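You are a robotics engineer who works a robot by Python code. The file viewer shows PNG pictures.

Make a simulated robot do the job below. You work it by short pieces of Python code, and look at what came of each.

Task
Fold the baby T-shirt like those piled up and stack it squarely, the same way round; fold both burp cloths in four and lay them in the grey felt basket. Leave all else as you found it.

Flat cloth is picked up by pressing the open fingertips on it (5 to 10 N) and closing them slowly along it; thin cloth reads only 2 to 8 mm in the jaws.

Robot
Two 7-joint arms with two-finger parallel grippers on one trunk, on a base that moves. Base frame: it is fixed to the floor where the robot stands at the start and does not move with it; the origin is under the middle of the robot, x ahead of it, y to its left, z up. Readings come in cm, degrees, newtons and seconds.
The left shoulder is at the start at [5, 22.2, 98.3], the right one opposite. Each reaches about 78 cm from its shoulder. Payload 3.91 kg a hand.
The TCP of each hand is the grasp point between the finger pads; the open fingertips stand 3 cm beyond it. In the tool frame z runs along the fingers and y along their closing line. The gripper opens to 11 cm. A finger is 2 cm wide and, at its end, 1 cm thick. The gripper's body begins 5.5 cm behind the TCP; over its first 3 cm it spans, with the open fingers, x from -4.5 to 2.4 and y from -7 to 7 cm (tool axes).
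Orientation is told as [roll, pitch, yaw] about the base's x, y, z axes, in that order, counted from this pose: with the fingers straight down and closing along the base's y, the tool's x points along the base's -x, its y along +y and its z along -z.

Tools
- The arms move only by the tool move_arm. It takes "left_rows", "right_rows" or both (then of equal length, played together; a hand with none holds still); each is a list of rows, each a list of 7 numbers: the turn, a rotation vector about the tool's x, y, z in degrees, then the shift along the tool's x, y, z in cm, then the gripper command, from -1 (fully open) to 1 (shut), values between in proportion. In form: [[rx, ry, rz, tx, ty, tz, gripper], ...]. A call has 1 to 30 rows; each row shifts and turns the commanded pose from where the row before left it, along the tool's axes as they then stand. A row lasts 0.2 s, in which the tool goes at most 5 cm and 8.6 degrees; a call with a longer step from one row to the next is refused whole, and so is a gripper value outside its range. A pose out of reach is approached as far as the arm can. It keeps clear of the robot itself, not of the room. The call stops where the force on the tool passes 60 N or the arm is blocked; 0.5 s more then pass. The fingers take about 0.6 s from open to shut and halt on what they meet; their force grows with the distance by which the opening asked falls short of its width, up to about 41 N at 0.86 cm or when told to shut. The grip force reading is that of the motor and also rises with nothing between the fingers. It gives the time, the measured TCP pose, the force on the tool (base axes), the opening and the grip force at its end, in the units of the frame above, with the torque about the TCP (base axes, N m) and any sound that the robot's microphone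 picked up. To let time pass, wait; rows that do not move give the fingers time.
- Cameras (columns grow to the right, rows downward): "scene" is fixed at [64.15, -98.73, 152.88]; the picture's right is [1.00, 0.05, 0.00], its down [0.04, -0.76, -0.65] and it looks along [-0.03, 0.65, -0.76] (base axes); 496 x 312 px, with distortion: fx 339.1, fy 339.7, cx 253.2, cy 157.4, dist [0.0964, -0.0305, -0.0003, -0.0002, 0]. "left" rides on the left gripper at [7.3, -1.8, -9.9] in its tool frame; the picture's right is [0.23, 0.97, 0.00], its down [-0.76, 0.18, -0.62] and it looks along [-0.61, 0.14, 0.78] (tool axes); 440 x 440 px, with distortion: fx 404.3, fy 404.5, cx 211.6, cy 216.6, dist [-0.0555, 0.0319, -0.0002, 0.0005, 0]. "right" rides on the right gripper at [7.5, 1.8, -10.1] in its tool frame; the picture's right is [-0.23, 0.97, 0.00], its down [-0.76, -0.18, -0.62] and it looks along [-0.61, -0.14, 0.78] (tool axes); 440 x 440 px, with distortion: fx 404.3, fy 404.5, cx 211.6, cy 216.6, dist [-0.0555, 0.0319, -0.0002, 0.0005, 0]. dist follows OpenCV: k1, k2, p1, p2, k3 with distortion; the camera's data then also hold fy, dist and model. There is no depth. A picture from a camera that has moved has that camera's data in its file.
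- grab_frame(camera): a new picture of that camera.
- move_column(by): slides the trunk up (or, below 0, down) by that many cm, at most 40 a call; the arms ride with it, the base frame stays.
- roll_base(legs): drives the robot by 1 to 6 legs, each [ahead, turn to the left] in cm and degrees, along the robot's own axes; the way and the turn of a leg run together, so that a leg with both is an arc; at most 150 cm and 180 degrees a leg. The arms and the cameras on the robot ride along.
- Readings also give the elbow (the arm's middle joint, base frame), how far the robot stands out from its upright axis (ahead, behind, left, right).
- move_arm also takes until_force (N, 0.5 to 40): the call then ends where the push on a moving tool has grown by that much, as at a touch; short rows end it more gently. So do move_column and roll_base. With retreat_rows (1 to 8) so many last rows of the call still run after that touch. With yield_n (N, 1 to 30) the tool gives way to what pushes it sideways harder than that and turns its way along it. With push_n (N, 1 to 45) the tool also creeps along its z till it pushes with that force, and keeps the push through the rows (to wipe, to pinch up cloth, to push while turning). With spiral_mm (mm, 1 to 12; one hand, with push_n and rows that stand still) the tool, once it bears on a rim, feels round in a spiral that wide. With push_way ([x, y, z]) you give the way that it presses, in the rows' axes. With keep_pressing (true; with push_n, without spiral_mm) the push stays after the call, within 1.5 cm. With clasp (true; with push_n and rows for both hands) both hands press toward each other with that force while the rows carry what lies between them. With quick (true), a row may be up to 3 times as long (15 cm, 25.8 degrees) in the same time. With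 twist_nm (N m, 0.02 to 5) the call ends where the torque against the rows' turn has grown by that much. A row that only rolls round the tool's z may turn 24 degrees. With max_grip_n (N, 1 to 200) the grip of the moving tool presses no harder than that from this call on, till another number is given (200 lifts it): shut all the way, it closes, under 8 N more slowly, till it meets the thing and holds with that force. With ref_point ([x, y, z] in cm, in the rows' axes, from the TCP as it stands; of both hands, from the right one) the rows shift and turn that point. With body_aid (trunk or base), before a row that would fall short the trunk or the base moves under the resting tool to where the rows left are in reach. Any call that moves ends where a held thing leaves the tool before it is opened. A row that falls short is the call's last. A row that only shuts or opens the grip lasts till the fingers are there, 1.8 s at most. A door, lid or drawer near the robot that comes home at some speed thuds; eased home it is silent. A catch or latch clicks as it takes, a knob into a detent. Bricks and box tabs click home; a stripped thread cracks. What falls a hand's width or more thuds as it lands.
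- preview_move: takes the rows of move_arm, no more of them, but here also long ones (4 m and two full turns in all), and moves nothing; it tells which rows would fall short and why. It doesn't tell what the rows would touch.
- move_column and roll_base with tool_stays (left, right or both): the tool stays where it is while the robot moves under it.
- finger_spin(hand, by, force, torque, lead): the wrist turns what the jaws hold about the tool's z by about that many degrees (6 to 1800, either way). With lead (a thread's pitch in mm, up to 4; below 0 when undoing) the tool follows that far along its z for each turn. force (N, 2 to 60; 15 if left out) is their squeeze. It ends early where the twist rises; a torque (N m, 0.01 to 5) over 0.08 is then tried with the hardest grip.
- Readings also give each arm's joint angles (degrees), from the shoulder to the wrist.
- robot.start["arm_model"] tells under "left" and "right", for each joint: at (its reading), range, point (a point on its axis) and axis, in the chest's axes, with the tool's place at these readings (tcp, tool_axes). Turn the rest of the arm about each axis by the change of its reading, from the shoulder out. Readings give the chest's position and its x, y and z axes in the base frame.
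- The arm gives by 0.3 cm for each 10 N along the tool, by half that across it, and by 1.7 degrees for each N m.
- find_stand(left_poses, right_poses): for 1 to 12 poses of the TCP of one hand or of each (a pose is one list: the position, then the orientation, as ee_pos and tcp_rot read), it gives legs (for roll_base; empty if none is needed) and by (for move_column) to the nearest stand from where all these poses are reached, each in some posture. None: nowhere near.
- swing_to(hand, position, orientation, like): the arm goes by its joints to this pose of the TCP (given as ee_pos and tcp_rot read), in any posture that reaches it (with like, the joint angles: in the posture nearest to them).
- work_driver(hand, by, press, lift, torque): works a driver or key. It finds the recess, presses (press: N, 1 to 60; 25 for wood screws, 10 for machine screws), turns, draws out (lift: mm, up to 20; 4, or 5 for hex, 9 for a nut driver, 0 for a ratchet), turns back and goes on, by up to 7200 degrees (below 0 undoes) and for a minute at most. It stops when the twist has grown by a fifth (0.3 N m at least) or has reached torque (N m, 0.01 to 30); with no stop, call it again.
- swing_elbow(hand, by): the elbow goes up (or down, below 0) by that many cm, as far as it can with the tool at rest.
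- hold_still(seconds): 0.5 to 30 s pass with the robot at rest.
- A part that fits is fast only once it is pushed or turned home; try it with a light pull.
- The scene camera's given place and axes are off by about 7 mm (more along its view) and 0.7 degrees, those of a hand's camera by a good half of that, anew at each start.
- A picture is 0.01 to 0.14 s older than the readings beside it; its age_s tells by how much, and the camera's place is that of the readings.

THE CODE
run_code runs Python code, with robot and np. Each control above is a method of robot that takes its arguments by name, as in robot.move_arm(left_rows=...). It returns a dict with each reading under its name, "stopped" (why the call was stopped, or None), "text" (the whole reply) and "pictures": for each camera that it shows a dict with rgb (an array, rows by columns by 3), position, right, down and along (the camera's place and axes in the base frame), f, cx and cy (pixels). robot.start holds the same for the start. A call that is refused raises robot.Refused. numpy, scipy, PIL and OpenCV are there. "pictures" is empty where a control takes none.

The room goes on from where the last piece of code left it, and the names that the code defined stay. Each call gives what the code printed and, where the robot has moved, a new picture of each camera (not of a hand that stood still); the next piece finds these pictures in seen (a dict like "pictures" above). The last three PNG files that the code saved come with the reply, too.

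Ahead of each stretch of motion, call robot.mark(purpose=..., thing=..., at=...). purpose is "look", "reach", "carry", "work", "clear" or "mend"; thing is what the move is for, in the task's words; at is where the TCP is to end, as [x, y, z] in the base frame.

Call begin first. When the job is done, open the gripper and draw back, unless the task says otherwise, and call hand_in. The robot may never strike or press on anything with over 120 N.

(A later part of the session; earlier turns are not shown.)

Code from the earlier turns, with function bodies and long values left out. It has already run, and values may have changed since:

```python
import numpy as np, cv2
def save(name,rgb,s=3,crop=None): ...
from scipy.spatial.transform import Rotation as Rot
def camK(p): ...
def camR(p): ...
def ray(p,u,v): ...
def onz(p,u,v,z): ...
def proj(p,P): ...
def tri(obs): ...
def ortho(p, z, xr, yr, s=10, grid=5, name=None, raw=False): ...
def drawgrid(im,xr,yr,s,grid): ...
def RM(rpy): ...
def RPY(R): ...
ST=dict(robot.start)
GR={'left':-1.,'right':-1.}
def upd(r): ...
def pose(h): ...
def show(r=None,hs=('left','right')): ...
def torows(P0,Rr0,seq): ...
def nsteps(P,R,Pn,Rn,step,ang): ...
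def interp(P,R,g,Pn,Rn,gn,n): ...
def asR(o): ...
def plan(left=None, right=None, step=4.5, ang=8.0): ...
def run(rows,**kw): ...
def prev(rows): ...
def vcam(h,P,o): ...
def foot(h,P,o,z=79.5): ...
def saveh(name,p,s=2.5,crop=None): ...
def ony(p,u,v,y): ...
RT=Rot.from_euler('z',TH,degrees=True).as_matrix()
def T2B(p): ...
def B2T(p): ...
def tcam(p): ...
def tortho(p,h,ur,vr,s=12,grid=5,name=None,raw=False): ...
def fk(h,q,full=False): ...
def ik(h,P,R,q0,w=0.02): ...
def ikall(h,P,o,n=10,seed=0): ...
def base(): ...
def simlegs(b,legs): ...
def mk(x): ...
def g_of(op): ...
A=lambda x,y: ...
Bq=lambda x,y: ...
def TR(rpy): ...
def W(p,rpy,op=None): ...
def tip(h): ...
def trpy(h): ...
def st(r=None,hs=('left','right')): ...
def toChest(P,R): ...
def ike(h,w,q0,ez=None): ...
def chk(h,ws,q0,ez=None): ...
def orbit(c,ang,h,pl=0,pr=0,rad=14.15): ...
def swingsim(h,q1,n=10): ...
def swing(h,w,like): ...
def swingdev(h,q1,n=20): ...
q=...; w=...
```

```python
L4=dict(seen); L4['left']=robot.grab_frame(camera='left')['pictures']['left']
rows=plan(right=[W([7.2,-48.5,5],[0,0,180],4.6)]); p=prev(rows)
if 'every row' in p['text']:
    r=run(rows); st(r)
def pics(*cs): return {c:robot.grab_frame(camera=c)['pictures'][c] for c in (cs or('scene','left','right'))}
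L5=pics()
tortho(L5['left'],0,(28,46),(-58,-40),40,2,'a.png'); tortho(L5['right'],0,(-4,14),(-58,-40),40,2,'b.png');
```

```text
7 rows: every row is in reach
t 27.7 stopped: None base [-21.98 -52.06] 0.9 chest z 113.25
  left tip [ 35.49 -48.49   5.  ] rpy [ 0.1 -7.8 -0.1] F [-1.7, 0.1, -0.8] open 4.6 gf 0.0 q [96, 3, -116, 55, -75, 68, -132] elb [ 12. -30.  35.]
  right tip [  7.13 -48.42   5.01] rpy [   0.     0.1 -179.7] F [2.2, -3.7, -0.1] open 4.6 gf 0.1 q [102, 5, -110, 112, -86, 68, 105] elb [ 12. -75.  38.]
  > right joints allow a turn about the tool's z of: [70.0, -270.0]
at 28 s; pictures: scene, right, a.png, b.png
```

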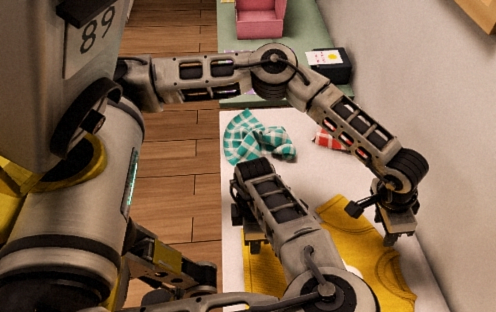

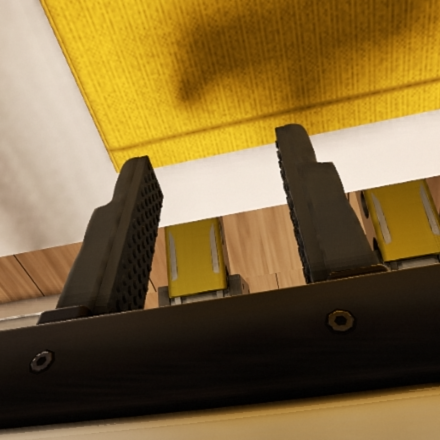

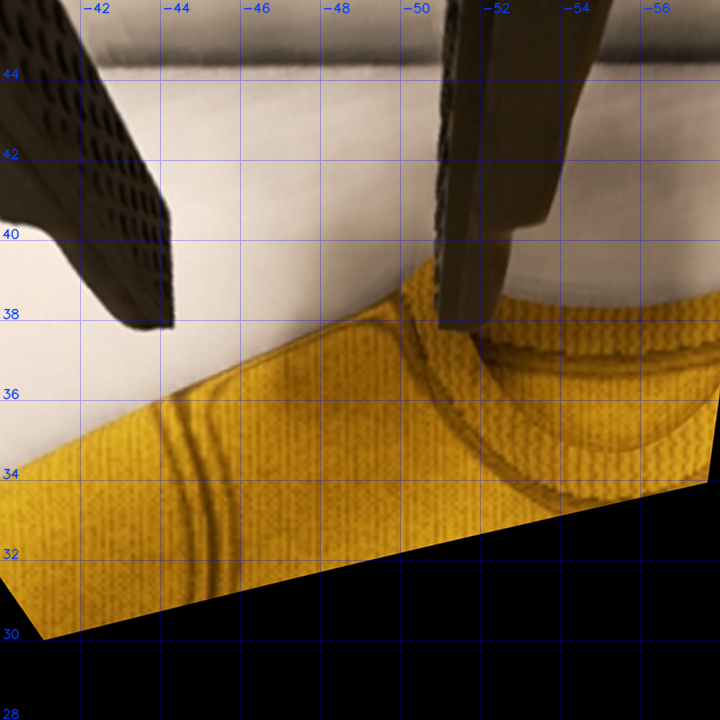

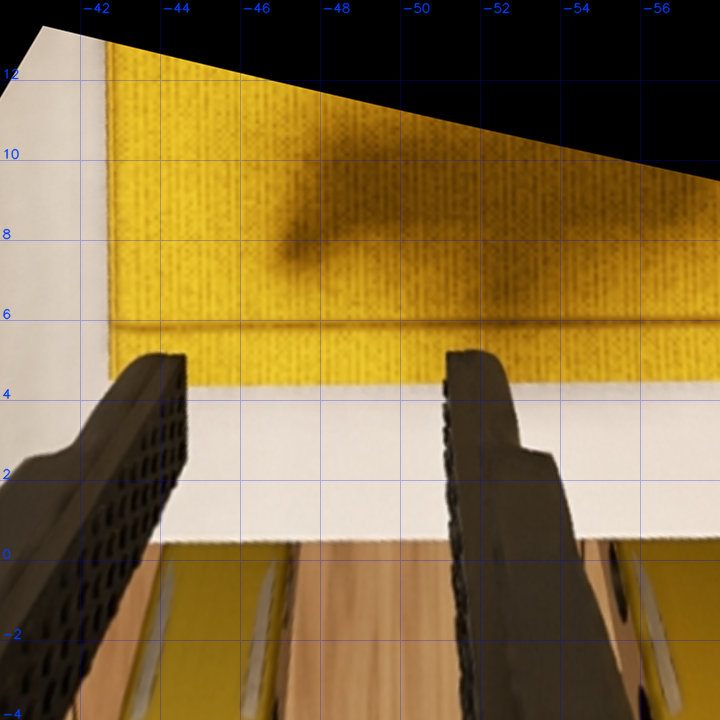

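```python
wl,wr=W([35.5,-48.6,-1.2],[0,-8,0]),W([6.9,-48.6,-1.2],[0,0,180])
rows=plan(left=[W([35.5,-48.6,1.5],[0,-8,0]),wl],right=[W([6.9,-48.6,1.5],[0,0,180]),wr],step=[1.0,0.25])
r=run(rows,until_force=6); st(r)
```

```text
t 32.0 stopped: stopped in row 15 (right hand): the force on the tool changed by as much as was asked; the commanded pose now lies on the row's line, as far along as the tool got base [-21.98 -52.06] 0.9 chest z 113.24
  left tip [ 35.59 -48.64  -0.64] rpy [ 0.  -8.3 -0.1] F [0.1, -0.5, 2.9] open 4.6 gf 0.1 q [90, 1, -118, 51, -78, 63, -132] elb [ 12. -31.  31.]
  right tip [  6.92 -48.61  -0.72] rpy [ -0.1   0.2 179.8] F [-0.4, -1.4, -0.3] open 4.6 gf 0.2 q [96, 3, -117, 110, -94, 63, 108] elb [ 13. -74.  34.]
  > left joints allow a turn about the tool's z of: [40.0, -310.0]
  > right joints allow a turn about the tool's z of: [60.0, -280.0]
  > stopped in row 15 (right hand): the force on the tool changed by as much as was asked; the commanded pose now lies on the row's line, as far along as the tool got
at 32 s; pictures: scene, right, left
```

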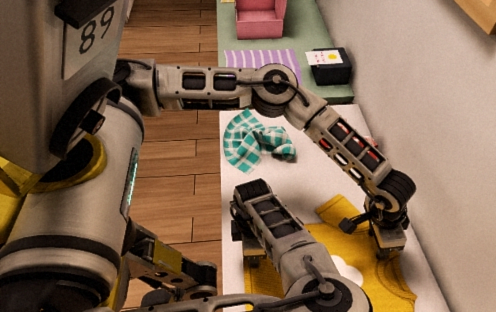

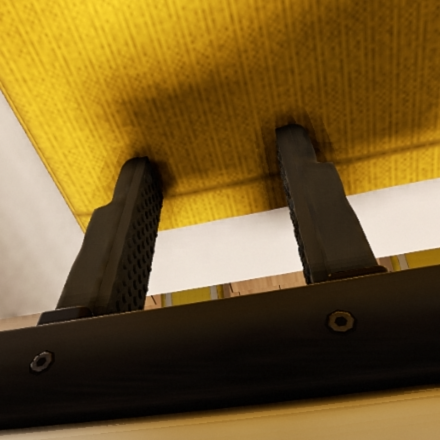

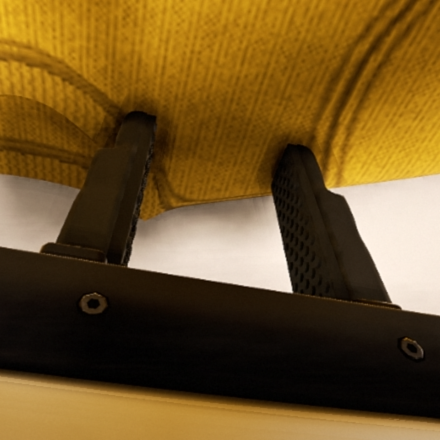

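```python
def pinch(hs,push=8,n0=7,n=12,**kw):
    rows={}
    for h in hs:
        g0=GR[h]; rows[h+'_rows']=[[0,0,0,0,0,0,float(g0)]]*n0+[[0,0,0,0,0,0,float(g0+(1-g0)*k/n)] for k in range(1,n+1)]+[[0,0,0,0,0,0,1.]]*2
    return run(rows,push_n=push,**kw)
robot.mark(purpose='work',thing='baby T-shirt',at=[float(x) for x in pose('left')[0]])
r=pinch(['left','right']); st(r)
```

```text
t 36.5 stopped: None base [-21.98 -52.05] 0.9 chest z 113.26
  left tip [ 35.63 -48.68  -0.66] rpy [-0.2 -8.3  0.1] F [-0.5, 1.5, 7.7] open 0.35 gf 40.6 q [89, 1, -118, 50, -78, 63, -132] elb [ 12. -31.  31.]
  right tip [  6.88 -48.56  -0.76] rpy [ -0.5   0.3 179.6] F [0.2, -0.5, 7.5] open 0.39 gf 26.0 q [96, 3, -117, 110, -94, 63, 108] elb [ 13. -74.  34.]
  > left joints allow a turn about the tool's z of: [40.0, -310.0]
  > right joints allow a turn about the tool's z of: [60.0, -280.0]
at 37 s; pictures: scene, right, left
```

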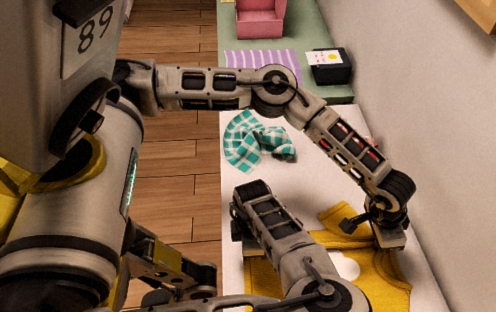

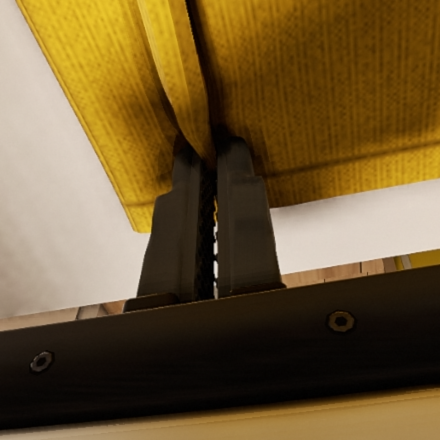

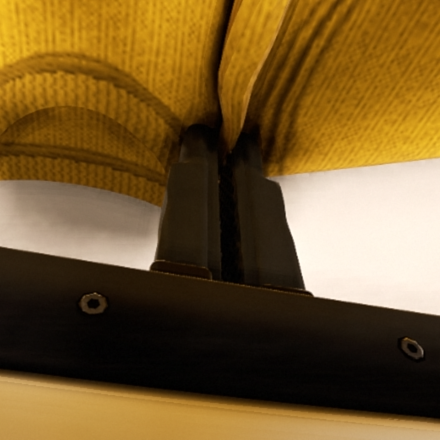

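```python
RAD=np.linalg.norm(tip('left')[:2]-tip('right')[:2])/2; print(RAD)
def Rx(a): return Rot.from_euler('x',a,degrees=True).as_matrix()
def Ry(a): return Rot.from_euler('y',a,degrees=True).as_matrix()
def Rz(a): return Rot.from_euler('z',a,degrees=True).as_matrix()
def orbit(c,ang,h,pl=0,lean_r=0,rad=None):
    rad=rad or RAD; a=np.radians(ang); d=np.array([np.cos(a),np.sin(a)])*rad
    return W([c[0]+d[0],c[1]+d[1],h],RT@Ry(pl)@RM([0,0,ang])),W([c[0]-d[0],c[1]-d[1],h],RT@Rx(lean_r)@RM([0,0,ang-180]))
ws=[orbit((21.2,-48.8),0,3,-8),orbit((20,-52),0,22,-8)]
rows=plan(left=[w[0] for w in ws],right=[w[1] for w in ws],step=[1.3,2.5]); p=prev(rows)
robot.mark(purpose='work',thing='baby T-shirt',at=[float(x) for x in ws[-1][0][0]])
if 'every row' in p['text']:
    r=run(rows); st(r)
```

```text
14.3723800301363
11 rows: every row is in reach
t 39.2 stopped: None base [-21.98 -52.06] 0.9 chest z 113.37
  left tip [ 34.38 -52.    21.63] rpy [-0. -8.  0.] F [-0.2, -0.3, -0.1] open 0.35 gf 40.9 q [110, -1, -106, 49, -70, 86, -133] elb [ 10. -32.  42.]
  right tip [  5.77 -51.96  21.67] rpy [   0.2   -0.3 -179.9] F [0.1, 0.5, -1.0] open 0.39 gf 26.1 q [118, 16, -92, 117, -63, 84, 99] elb [  9. -80.  46.]
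  > left joints allow a turn about the tool's z of: [40.0, -310.0]
  > right joints allow a turn about the tool's z of: [110.0, -280.0]
at 39 s; pictures: scene, right, left
```

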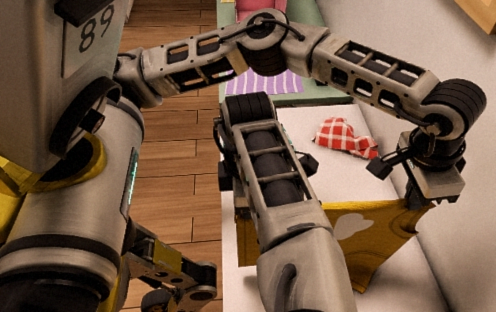

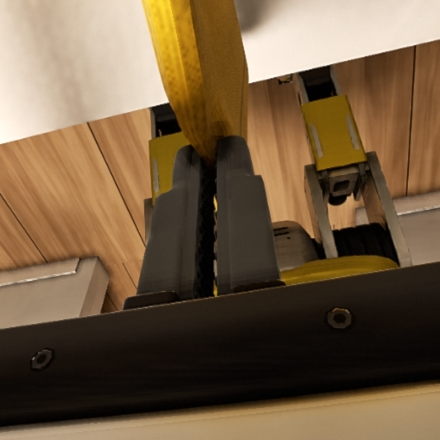

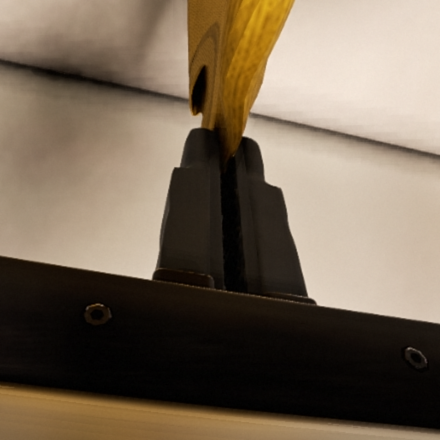

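```python
save('a.png',seen['scene']['rgb'],5,(215,150,465,312)); save('b.png',seen['left']['rgb'],4,(130,0,330,200))
ws=[orbit((19.5,-51),5,28,-8),orbit((18,-47),45,29,-3),orbit((17,-45),90,29,0,0),orbit((16,-41),135,29,0,10),orbit((15,-36),180,28,0,22)]
print(TR([22,0,0])[:,2]@RT)
rows=plan(left=[w[0] for w in ws],right=[w[1] for w in ws],step=3.0,ang=7.5); p=prev(rows)
```

```text
[ 0.    0.37 -0.93]
30 rows: every row is in reach
at 40 s; pictures: scene, a.png, b.png
```

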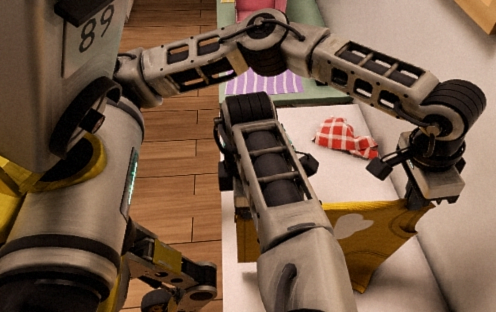

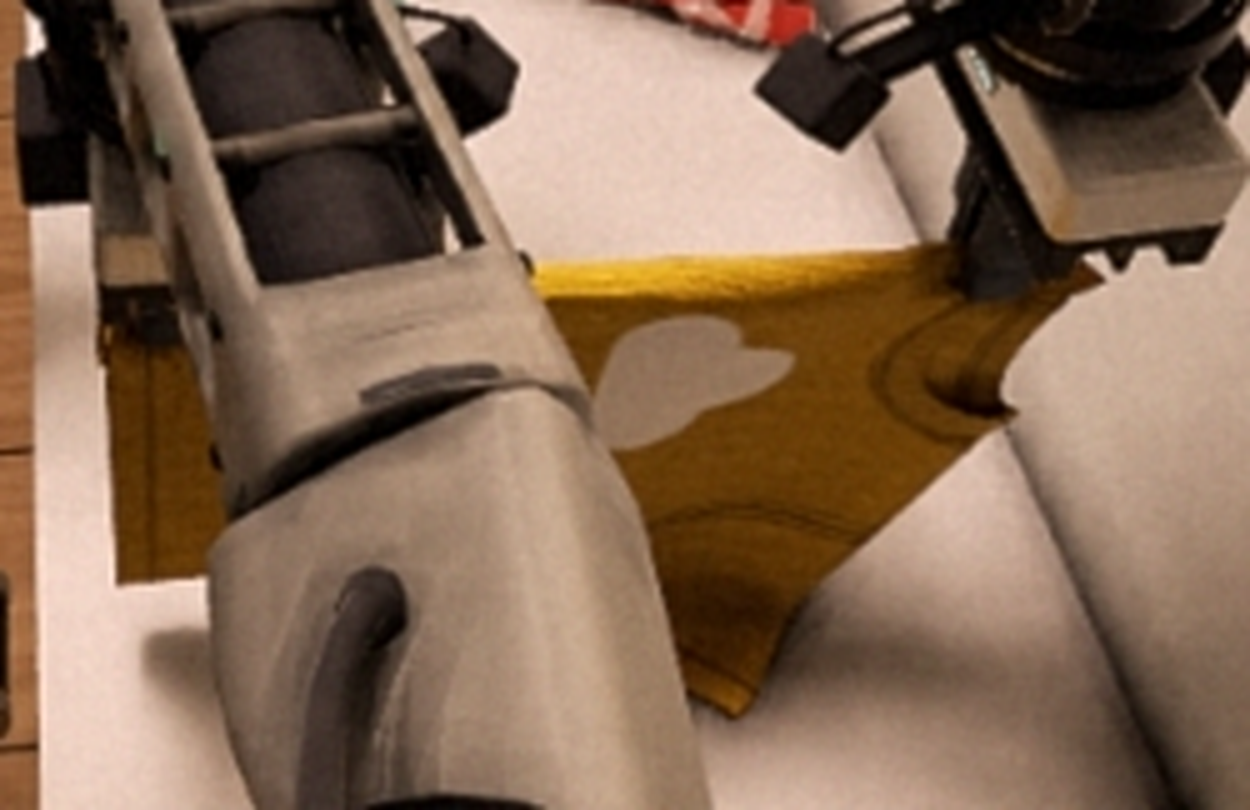

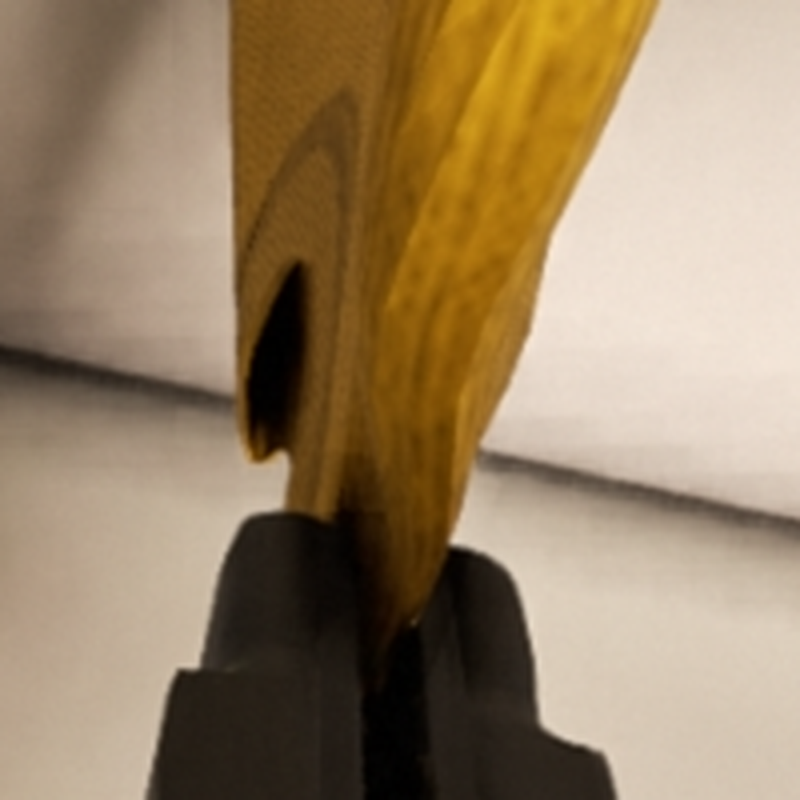

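```python
def runseq(left=None,right=None,preview=True,**kw):
    rows={}
    for h,s in(('left',left),('right',right)):
        if s:
            g=GR[h]; seq=[]
            for w in s:
                g=g if w[2] is None else w[2]; seq.append((w[0],w[1],g))
            rows[h+'_rows']=torows(*pose(h),seq)
    if preview:
        p=prev(rows)
        if 'every row' not in p['text']: return None
    return run(rows,**kw)
ws=[orbit((20,-52),0,24.2,-8),orbit((19.8,-51.6),2,26.5,-8)]
angs=np.r_[6,12,np.arange(19,176,7.4),179,180]
for a in angs:
    ws.append(orbit((np.interp(a,[0,45,180],[19.6,18,15]),np.interp(a,[0,45,90,135,180],[-51.3,-47,-45,-41,-36.5])),a,np.interp(a,[0,15,180],[27.5,28.5,28]),np.interp(a,[0,70],[-8,0]),np.interp(a,[110,180],[0,20])))
print(len(ws))
robot.mark(purpose='work',thing='baby T-shirt',at=[float(x) for x in ws[-1][0][0]])
r=runseq([w[0] for w in ws],[w[1] for w in ws]); st(r)
```

```text
28
28 rows: every row is in reach
t 46.4 stopped: None base [-21.98 -52.06] 0.9 chest z 113.34
  left tip [  0.68 -36.5   27.99] rpy [ -0.2  -0.1 179.9] F [-2.8, -2.2, 0.0] open 0.35 gf 41.4 q [150, 49, -107, 134, -42, 86, 77] elb [-7. -9. 50.]
  right tip [ 29.43 -36.45  27.93] rpy [19.6  0.3  0. ] F [-0.1, 0.1, 0.1] open 0.35 gf 25.3 q [106, -20, -77, 24, -77, 93, -132] elb [  9. -62.  40.]
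  > left joints allow a turn about the tool's z of: [270.0, -100.0]
  > right joints allow a turn about the tool's z of: [300.0, -40.0]
at 46 s; pictures: scene, right, left
```

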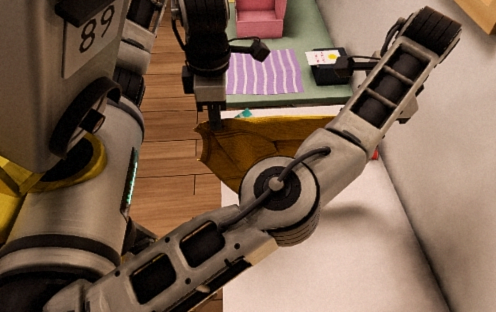

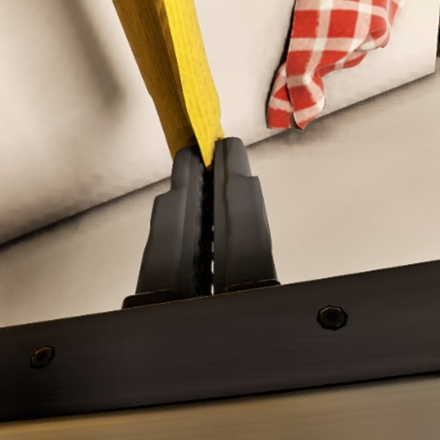

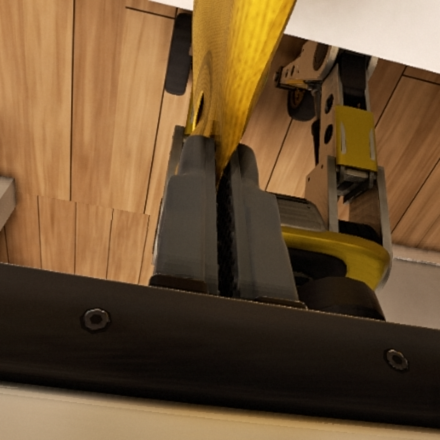

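```python
def line2(v,h,ll,lr,u0=15.0):
    return W([u0-RAD,v,h],RT@Rx(ll)@RM([0,0,180])),W([u0+RAD,v,h],RT@Rx(lr)@RM([0,0,0]))
def smooth(n): 
    t=np.linspace(0,1,n+1)[1:]; return (1-np.cos(np.pi*t))/2
ws=[line2(-36.5-33.5*s,28,-28*s,20-25*s) for s in smooth(14)]
ws+=[ws[-1]]*2
r=runseq([w[0] for w in ws],[w[1] for w in ws]); st(r)
ws=[]
for s in np.r_[0.02,0.05,np.linspace(0.09,0.95,20),0.98,1]:
    ws.append(line2(-70+29*s,np.interp(s,[0,0.14,1],[28,24.6,0.7]),-28,np.interp(s,[0,0.6,1],[-5,0,10])))
rows={'left_rows':torows(*pose('left'),[(w[0][0],w[0][1],1.) for w in ws]),'right_rows':torows(*pose('right'),[(w[1][0],w[1][1],1.) for w in ws])}
p=prev(rows)
if 'every row' in p['text']:
    r=run(rows); st(r)
```

```text
16 rows: every row is in reach
t 50.7 stopped: None base [-21.98 -52.05] 0.9 chest z 113.22
  left tip [  0.65 -69.9   28.12] rpy [  28.2    0.  -179.7] F [0.2, -1.3, -0.5] open 0.35 gf 40.7 q [142, 0, -99, 107, -43, 43, 95] elb [  1. -32.  55.]
  right tip [ 29.4  -70.03  27.91] rpy [-4.5 -0.3  0.1] F [-1.8, 3.8, 0.3] open 0.35 gf 25.4 q [115, 28, -98, 71, -74, 104, -137] elb [  8. -86.  44.]
  > left joints allow a turn about the tool's z of: [280.0, -110.0]
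  > right joints allow a turn about the tool's z of: [320.0, -30.0]
24 rows: left hand would fall short: row 16, 17, 18, 19, 20, 21, 22, 23 (row 16: joint 3, 4 at its end (1 is at the shoulder); short by 1.9 cm and 0.0 degrees; another posture of the arm reaches the last pose; with body_aid the robot looks for a place from which the rows are in reach)
at 51 s; pictures: scene, right, left
```

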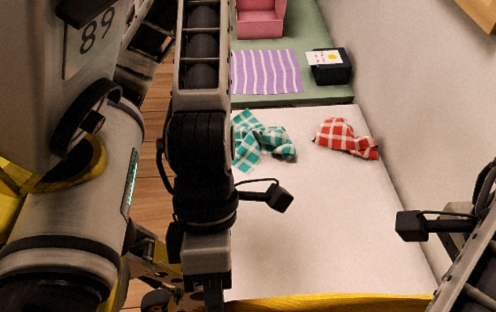

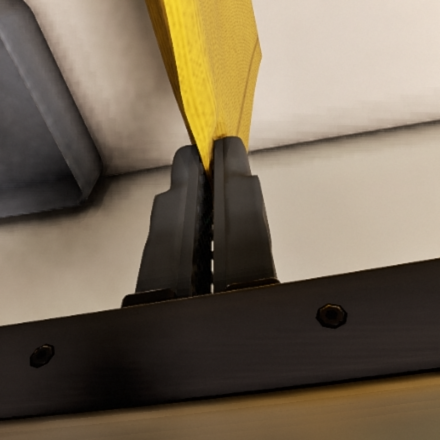

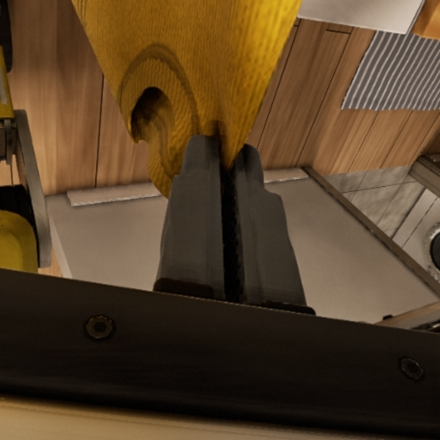

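```python
def trylay(lend,vend=-41):
    ws=[]
    for s in np.r_[0.02,0.05,np.linspace(0.09,0.95,20),0.98,1]:
        ws.append(line2(-70+(vend+70)*s,np.interp(s,[0,0.14,1],[28,24.6,0.3]),np.interp(s,[0,0.6,1],[-28,lend,lend]),np.interp(s,[0,0.6,1],[-5,0,8])))
    rows={'left_rows':torows(*pose('left'),[(w[0][0],w[0][1],1.) for w in ws]),'right_rows':torows(*pose('right'),[(w[1][0],w[1][1],1.) for w in ws])}
    return rows,prev(rows)
for le in(-10,-3,5):
    rows,p=trylay(le)
    if 'every row' in p['text']:
        robot.mark(purpose='work',thing='baby T-shirt',at=[float(x) for x in T2B([0.6,-41,3.3])])
        r=run(rows); st(r); break
```

```text
24 rows: every row is in reach
t 56.8 stopped: None base [-21.98 -52.06] 0.9 chest z 113.3
  left tip [  0.75 -41.     0.29] rpy [  9.7   0.1 179.5] F [-1.7, -2.0, 0.2] open 0.35 gf 40.6 q [117, 23, -147, 143, -121, 35, 122] elb [  8. -19.  43.]
  right tip [ 29.32 -41.07   0.21] rpy [ 7.8  0.2 -0.1] F [-0.6, 1.2, -0.3] open 0.35 gf 25.0 q [82, -13, -101, 39, -83, 72, -128] elb [ 11. -66.  28.]
  > left joints allow a turn about the tool's z of: [290.0, -70.0]
  > right joints allow a turn about the tool's z of: [300.0, -40.0]
at 57 s; pictures: scene, right, left
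```

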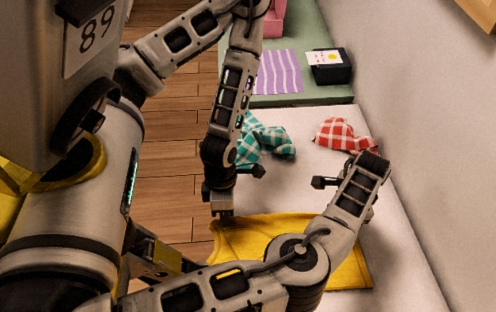

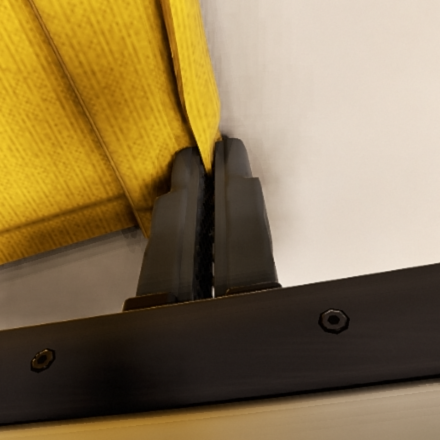

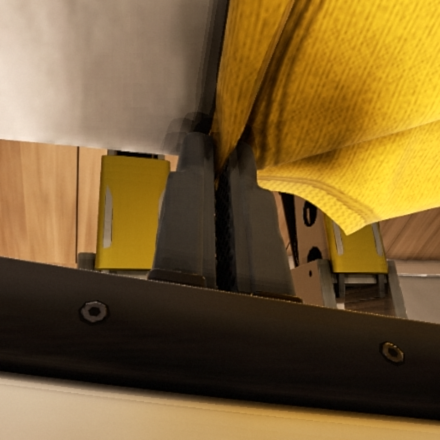

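```python
robot.mark(purpose='clear',thing='baby T-shirt',at=[float(x) for x in T2B([1,-38,10])])
Lw=[W([0.8,-39.6,0.4],RT@Rx(-9)@RM([0,0,180]),2.6),W([0.9,-38.2,0.8],RT@Rx(-8)@RM([0,0,180]),4.6),W([2.5,-37.5,7],RT@Rx(-3)@RM([0,0,175]),4.6)]
Rw=[W([29.3,-39.7,0.4],RT@Rx(10)@RM([0,0,0]),2.6),W([29.3,-38.4,0.8],RT@Rx(13)@RM([0,0,0]),4.6),W([29,-39,7],RT@Rx(13)@RM([0,0,-5]),4.6)]
rows=plan(left=Lw,right=Rw,step=[0.5,0.5,2.5]); p=prev(rows)
if 'every row' in p['text']:
    r=run(rows); st(r)
```

```text
9 rows: left hand would fall short: row 6, 8 (row 6: joint 3, 4 at its end (1 is at the shoulder); short by 0.6 cm and 0.0 degrees; the last pose is in reach with the trunk moved by 5.0 cm; with body_aid the robot looks for a place from which the rows are in reach)
at 57 s; pictures: scene
```

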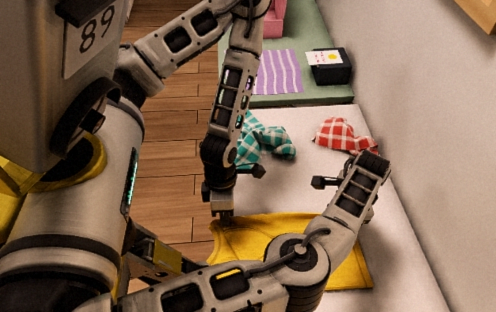

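```python
Lw=[W([0.8,-39.6,0.4],RT@Ry(2)@Rx(-6)@RM([0,0,180]),2.6),W([0.9,-38.2,0.8],RT@Ry(4)@Rx(-2)@RM([0,0,180]),4.6),W([4.5,-37.5,7],RT@Ry(5)@Rx(0)@RM([0,0,172]),4.6)]
rows=plan(left=Lw,right=Rw,step=[0.5,0.5,2.5]); p=prev(rows)
if 'every row' in p['text']:
    r=run(rows); st(r)
```

```text
9 rows: every row is in reach
t 59.1 stopped: None base [-21.98 -52.06] 0.9 chest z 113.27
  left tip [  4.48 -37.46   7.06] rpy [  1.   -5.2 172.4] F [-0.3, -1.2, -0.7] open 4.56 gf 0.2 q [123, 36, -132, 136, -80, 57, 77] elb [  4. -13.  44.]
  right tip [ 29.   -39.07   6.99] rpy [13.1  1.  -4.8] F [0.3, 3.2, -0.2] open 4.56 gf 0.1 q [88, -10, -96, 47, -80, 73, -119] elb [ 12. -67.  31.]
  > left joints allow a turn about the tool's z of: [250.0, -100.0]
  > right joints allow a turn about the tool's z of: [300.0, -50.0]
at 59 s; pictures: scene, right, left
```

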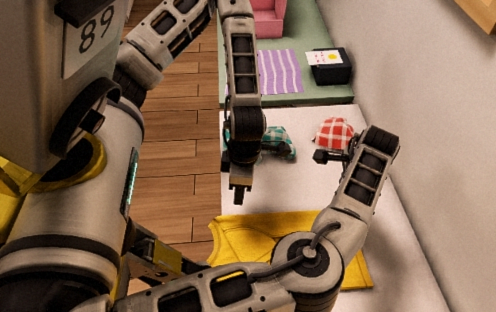

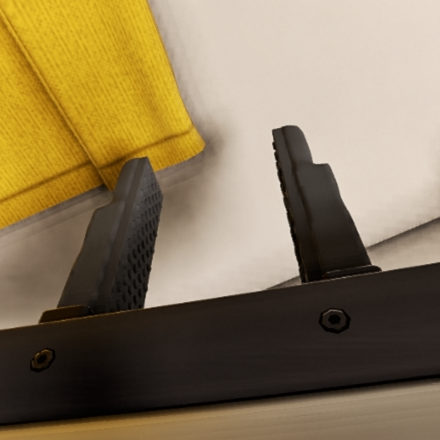

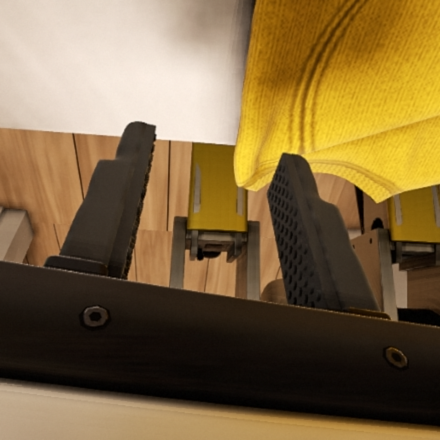

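```python
HT=-0.9
robot.mark(purpose='reach',thing='baby T-shirt',at=[float(x) for x in T2B([12,-60,24])])
rows=plan(left=[W([11,-31,14],[0,0,145]),W([24,-33,18],[0,0,110])],right=[W([24,-57,17],[0,0,-45]),W([13,-60,22],[0,0,-85])],step=4.0); p=prev(rows)
if 'every row' in p['text']:
    r=run(rows); st(r); L6=pics()
    tortho(L6['scene'],-0.4,(-8,40),(-70,-30),22,2,'a.png'); tortho(L6['right'],-0.5,(-8,40),(-85,-45),22,2,'b.png')
```

```text
11 rows: every row is in reach
t 61.8 stopped: None base [-21.98 -52.05] 0.9 chest z 113.32
  left tip [ 24.04 -33.09  18.06] rpy [ -0.1   0.  109.9] F [-1.6, -1.5, 1.9] open 4.56 gf 0.1 q [118, 38, -115, 95, -69, 82, -21] elb [  4. -13.  43.]
  right tip [ 12.98 -59.92  22.02] rpy [  0.2   0.1 -85. ] F [0.7, -0.5, 0.4] open 4.56 gf 0.1 q [120, 32, -100, 114, -64, 86, -15] elb [  6. -88.  45.]
  > left joints allow a turn about the tool's z of: [150.0, -200.0]
  > right joints allow a turn about the tool's z of: [220.0, -160.0]
at 62 s; pictures: scene, right, left, a.png, b.png
```

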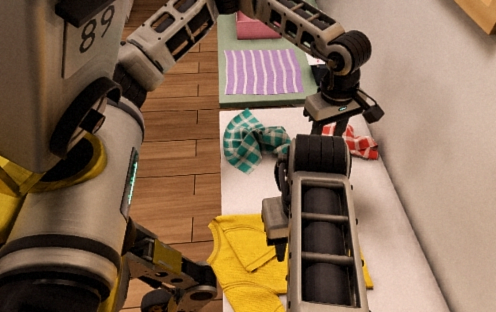

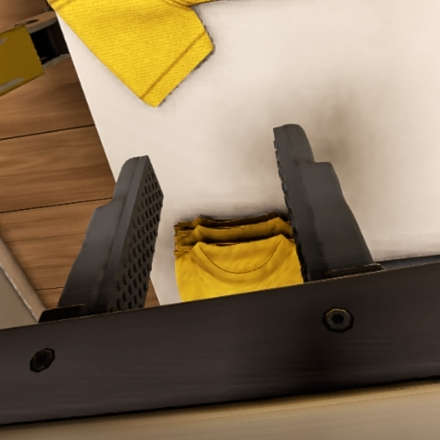

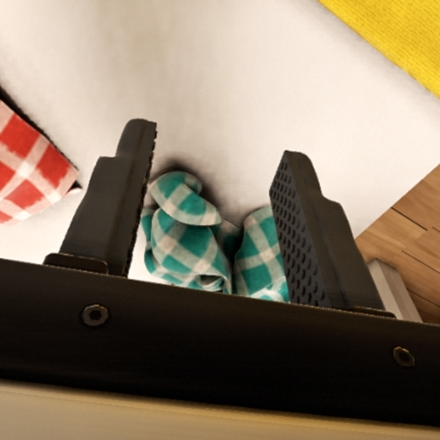

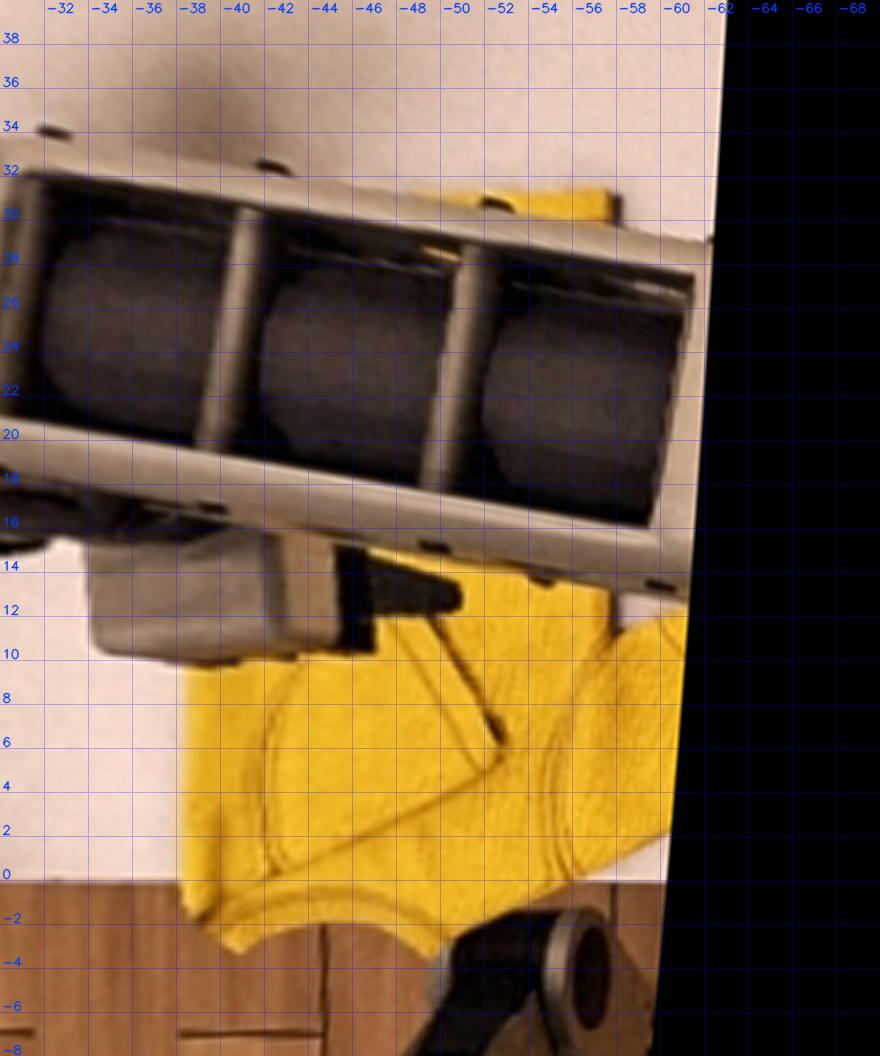

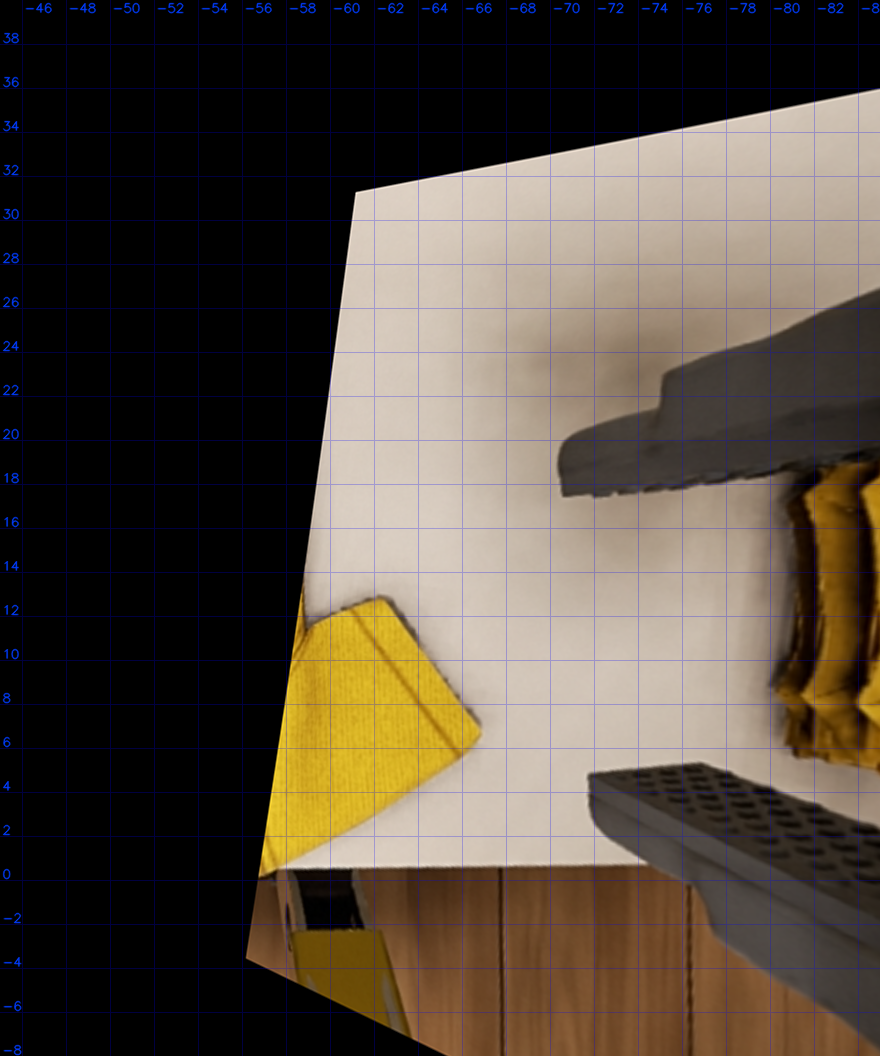

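```python
wL=W([29.6,-57,4],[0,0,0],3.2); wR=W([7.5,-63.4,4],[0,0,0],3.6)
rows=plan(left=[W([29,-45,12],[0,0,50]),wL],right=[W([8,-64,12],[0,0,-40]),wR],step=4.0); p=prev(rows)
robot.mark(purpose='reach',thing='baby T-shirt',at=[float(x) for x in wL[0]])
if 'every row' in p['text']:
    r=run(rows); st(r); L7=pics()
    tortho(L7['left'],-0.7,(22,40),(-66,-46),40,2,'a.png'); tortho(L7['right'],-0.7,(0,18),(-72,-52),40,2,'b.png')
```

```text
15 rows: every row is in reach
t 65.5 stopped: None base [-21.98 -52.06] 0.9 chest z 113.28
  left tip [ 29.56 -57.01   4.01] rpy [-0.  -0.2  0.1] F [-1.5, 0.1, -0.9] open 3.16 gf 0.0 q [91, -7, -107, 50, -78, 77, -125] elb [ 12. -35.  32.]
  right tip [  7.46 -63.52   4.03] rpy [-0.1  0.3  0.2] F [-0.4, 2.8, 0.8] open 3.63 gf 0.0 q [98, 38, -113, 132, -97, 73, -86] elb [  8. -91.  35.]
  > left joints allow a turn about the tool's z of: [40.0, -310.0]
  > right joints allow a turn about the tool's z of: [260.0, -80.0]
at 66 s; pictures: scene, right, left, a.png, b.png
```

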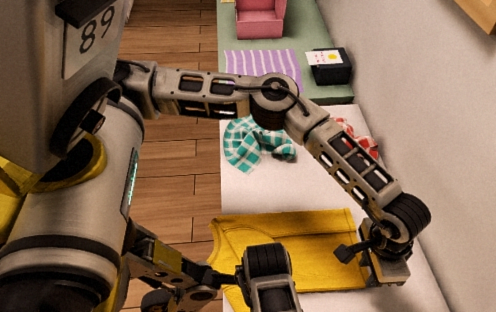

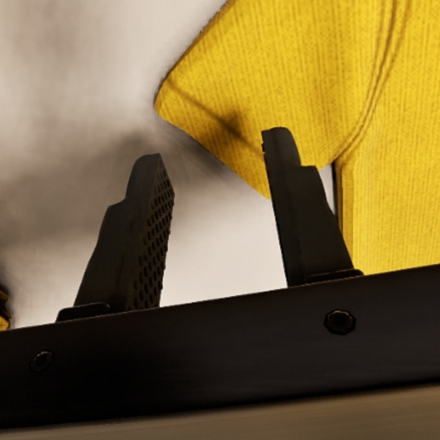

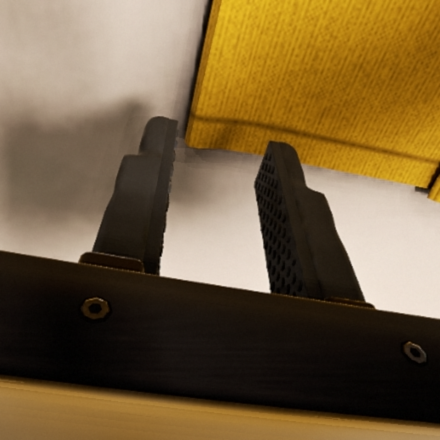

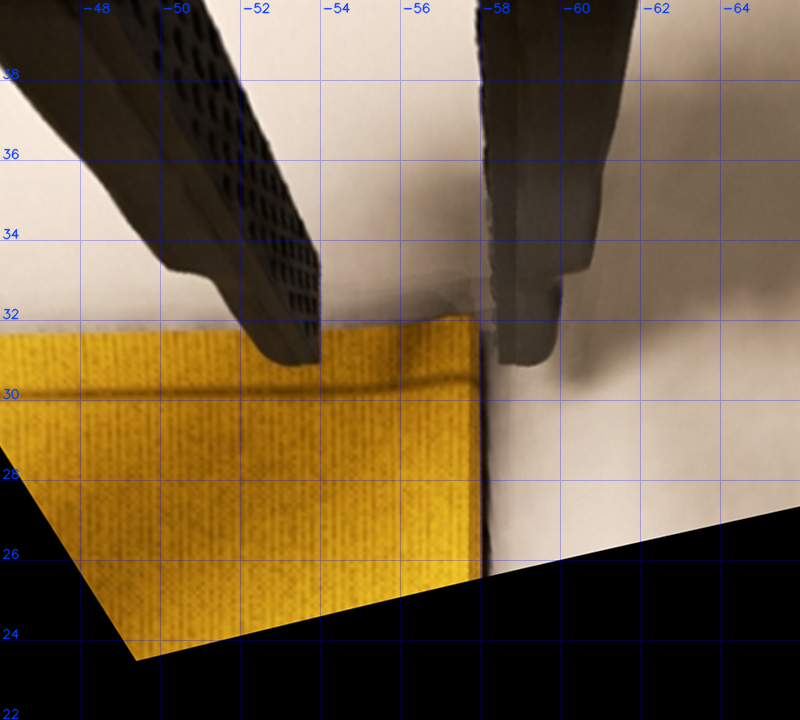

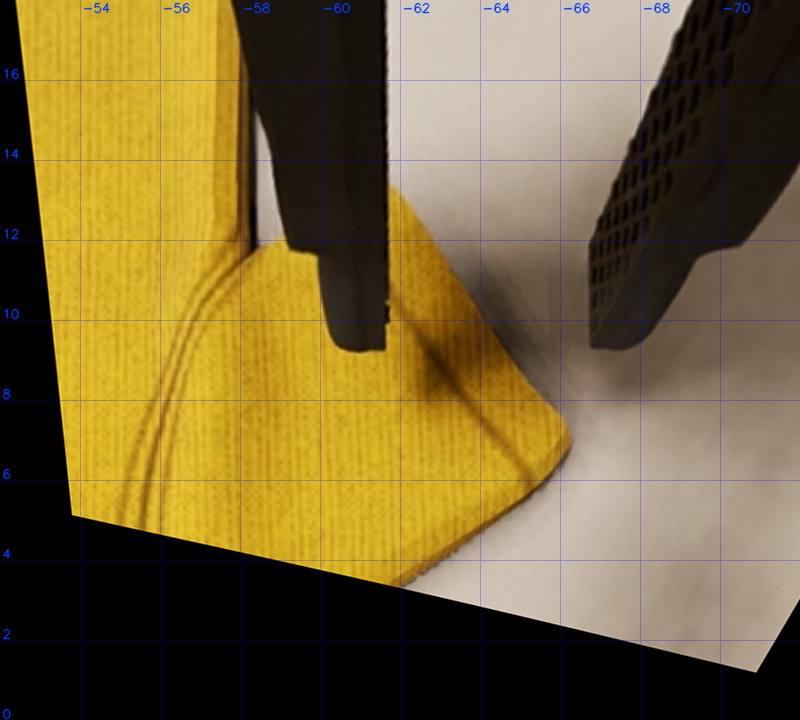

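```python
tortho(L7['scene'],-0.5,(-6,36),(-64,-32),26,2,'a.png')
# calibrate scene camera from known fingertip
for h in('left',):
    P,R=pose(h); op=ST[h+'_opening']
    pts=[P+R@np.array([x,y,3]) for x in(-1,1) for y in(-op/2-1,-op/2)]
    print(proj(L7['scene'],pts))
save('b.png',L7['scene']['rgb'],6,(300,190,440,312))
```

```text
[[378.01 288.05]
 [376.27 282.83]
 [367.81 288.73]
 [366.17 283.5 ]]
at 66 s; pictures: a.png, b.png
```

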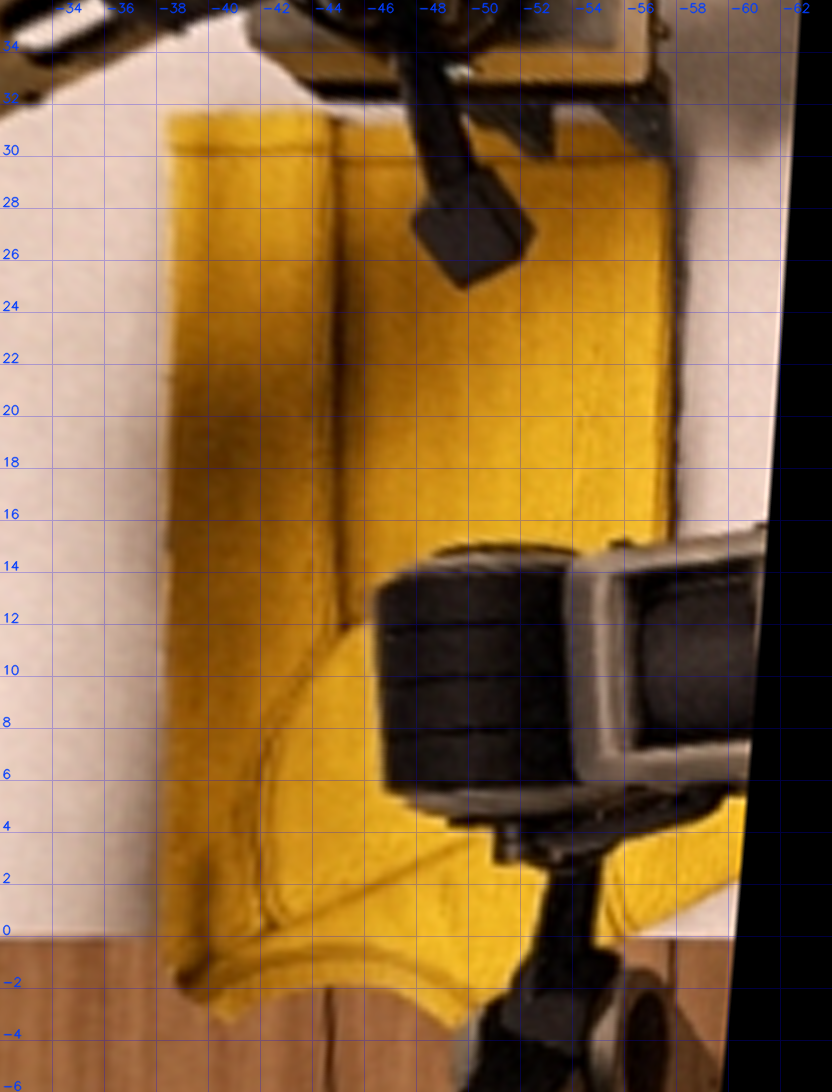

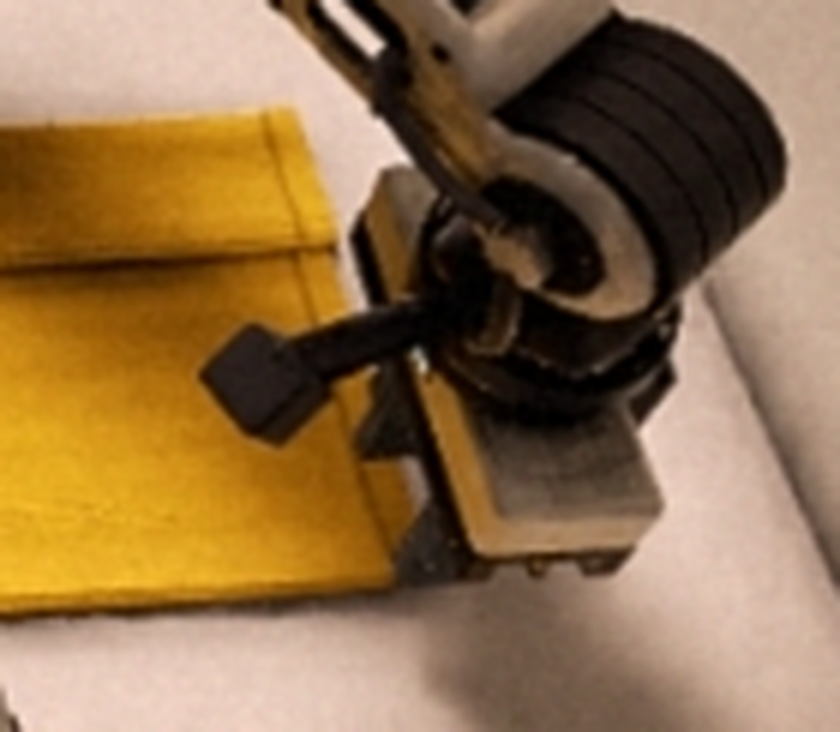

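```python
def pinch2(hs,shift=None,push=8,n0=5,n=10,**kw):
    # shift: {hand: table-frame vector} spread over the closing
    rows={}
    for h in hs:
        g0=GR[h]; R=pose(h)[1]; d=np.zeros(3) if not shift or h not in shift else R.T@(RT@np.array(shift[h],float))/n
        rows[h+'_rows']=[[0,0,0,0,0,0,float(g0)]]*n0+[[0,0,0,*map(float,d),float(g0+(1-g0)*k/n)] for k in range(1,n+1)]+[[0,0,0,0,0,0,1.]]*2
    return run(rows,push_n=push,**kw)
rows=plan(left=[W([29.8,-56.9,1.0],[0,0,0],3.0),W([29.8,-56.9,-0.55],[0,0,0])],right=[W([7.3,-63.5,1.0],[0,0,0]),W([7.3,-63.5,-0.55],[0,0,0])],step=[1.5,0.55])
r=run(rows); st(r)
robot.mark(purpose='work',thing='baby T-shirt',at=[float(x) for x in pose('left')[0]])
r=pinch2(['left','right'],{'left':[0,1.2,0],'right':[0,1.4,0]}); st(r)
```

```text
t 67.2 stopped: None base [-21.98 -52.06] 0.9 chest z 113.28
  left tip [ 29.81 -56.93  -0.56] rpy [ 0.1 -0.2  0.1] F [1.1, -0.4, 0.0] open 2.96 gf 0.1 q [85, -9, -109, 45, -80, 74, -127] elb [ 11. -36.  29.]
  right tip [  7.31 -63.49  -0.51] rpy [-0.1 -0.2 -0.3] F [-0.6, 4.2, 1.9] open 3.63 gf 0.1 q [92, 36, -117, 129, -106, 69, -84] elb [  8. -90.  32.]
  > left joints allow a turn about the tool's z of: [40.0, -300.0]
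  > right joints allow a turn about the tool's z of: [280.0, -90.0]
t 70.7 stopped: None base [-21.98 -52.06] 0.9 chest z 113.29
  left tip [ 29.85 -55.88  -0.79] rpy [-0.1 -0.2 -0.5] F [0.0, -2.7, 7.2] open 0.31 gf 17.1 q [85, -7, -109, 47, -81, 73, -128] elb [ 12. -35.  29.]
  right tip [  7.28 -62.1   -0.75] rpy [-0.3 -0.3 -0.4] F [0.3, -0.1, 7.6] open 0.23 gf 30.7 q [91, 33, -116, 127, -106, 70, -82] elb [  9. -89.  32.]
  > left joints allow a turn about the tool's z of: [40.0, -300.0]
  > right joints allow a turn about the tool's z of: [280.0, -90.0]
at 71 s; pictures: scene, right, left
```

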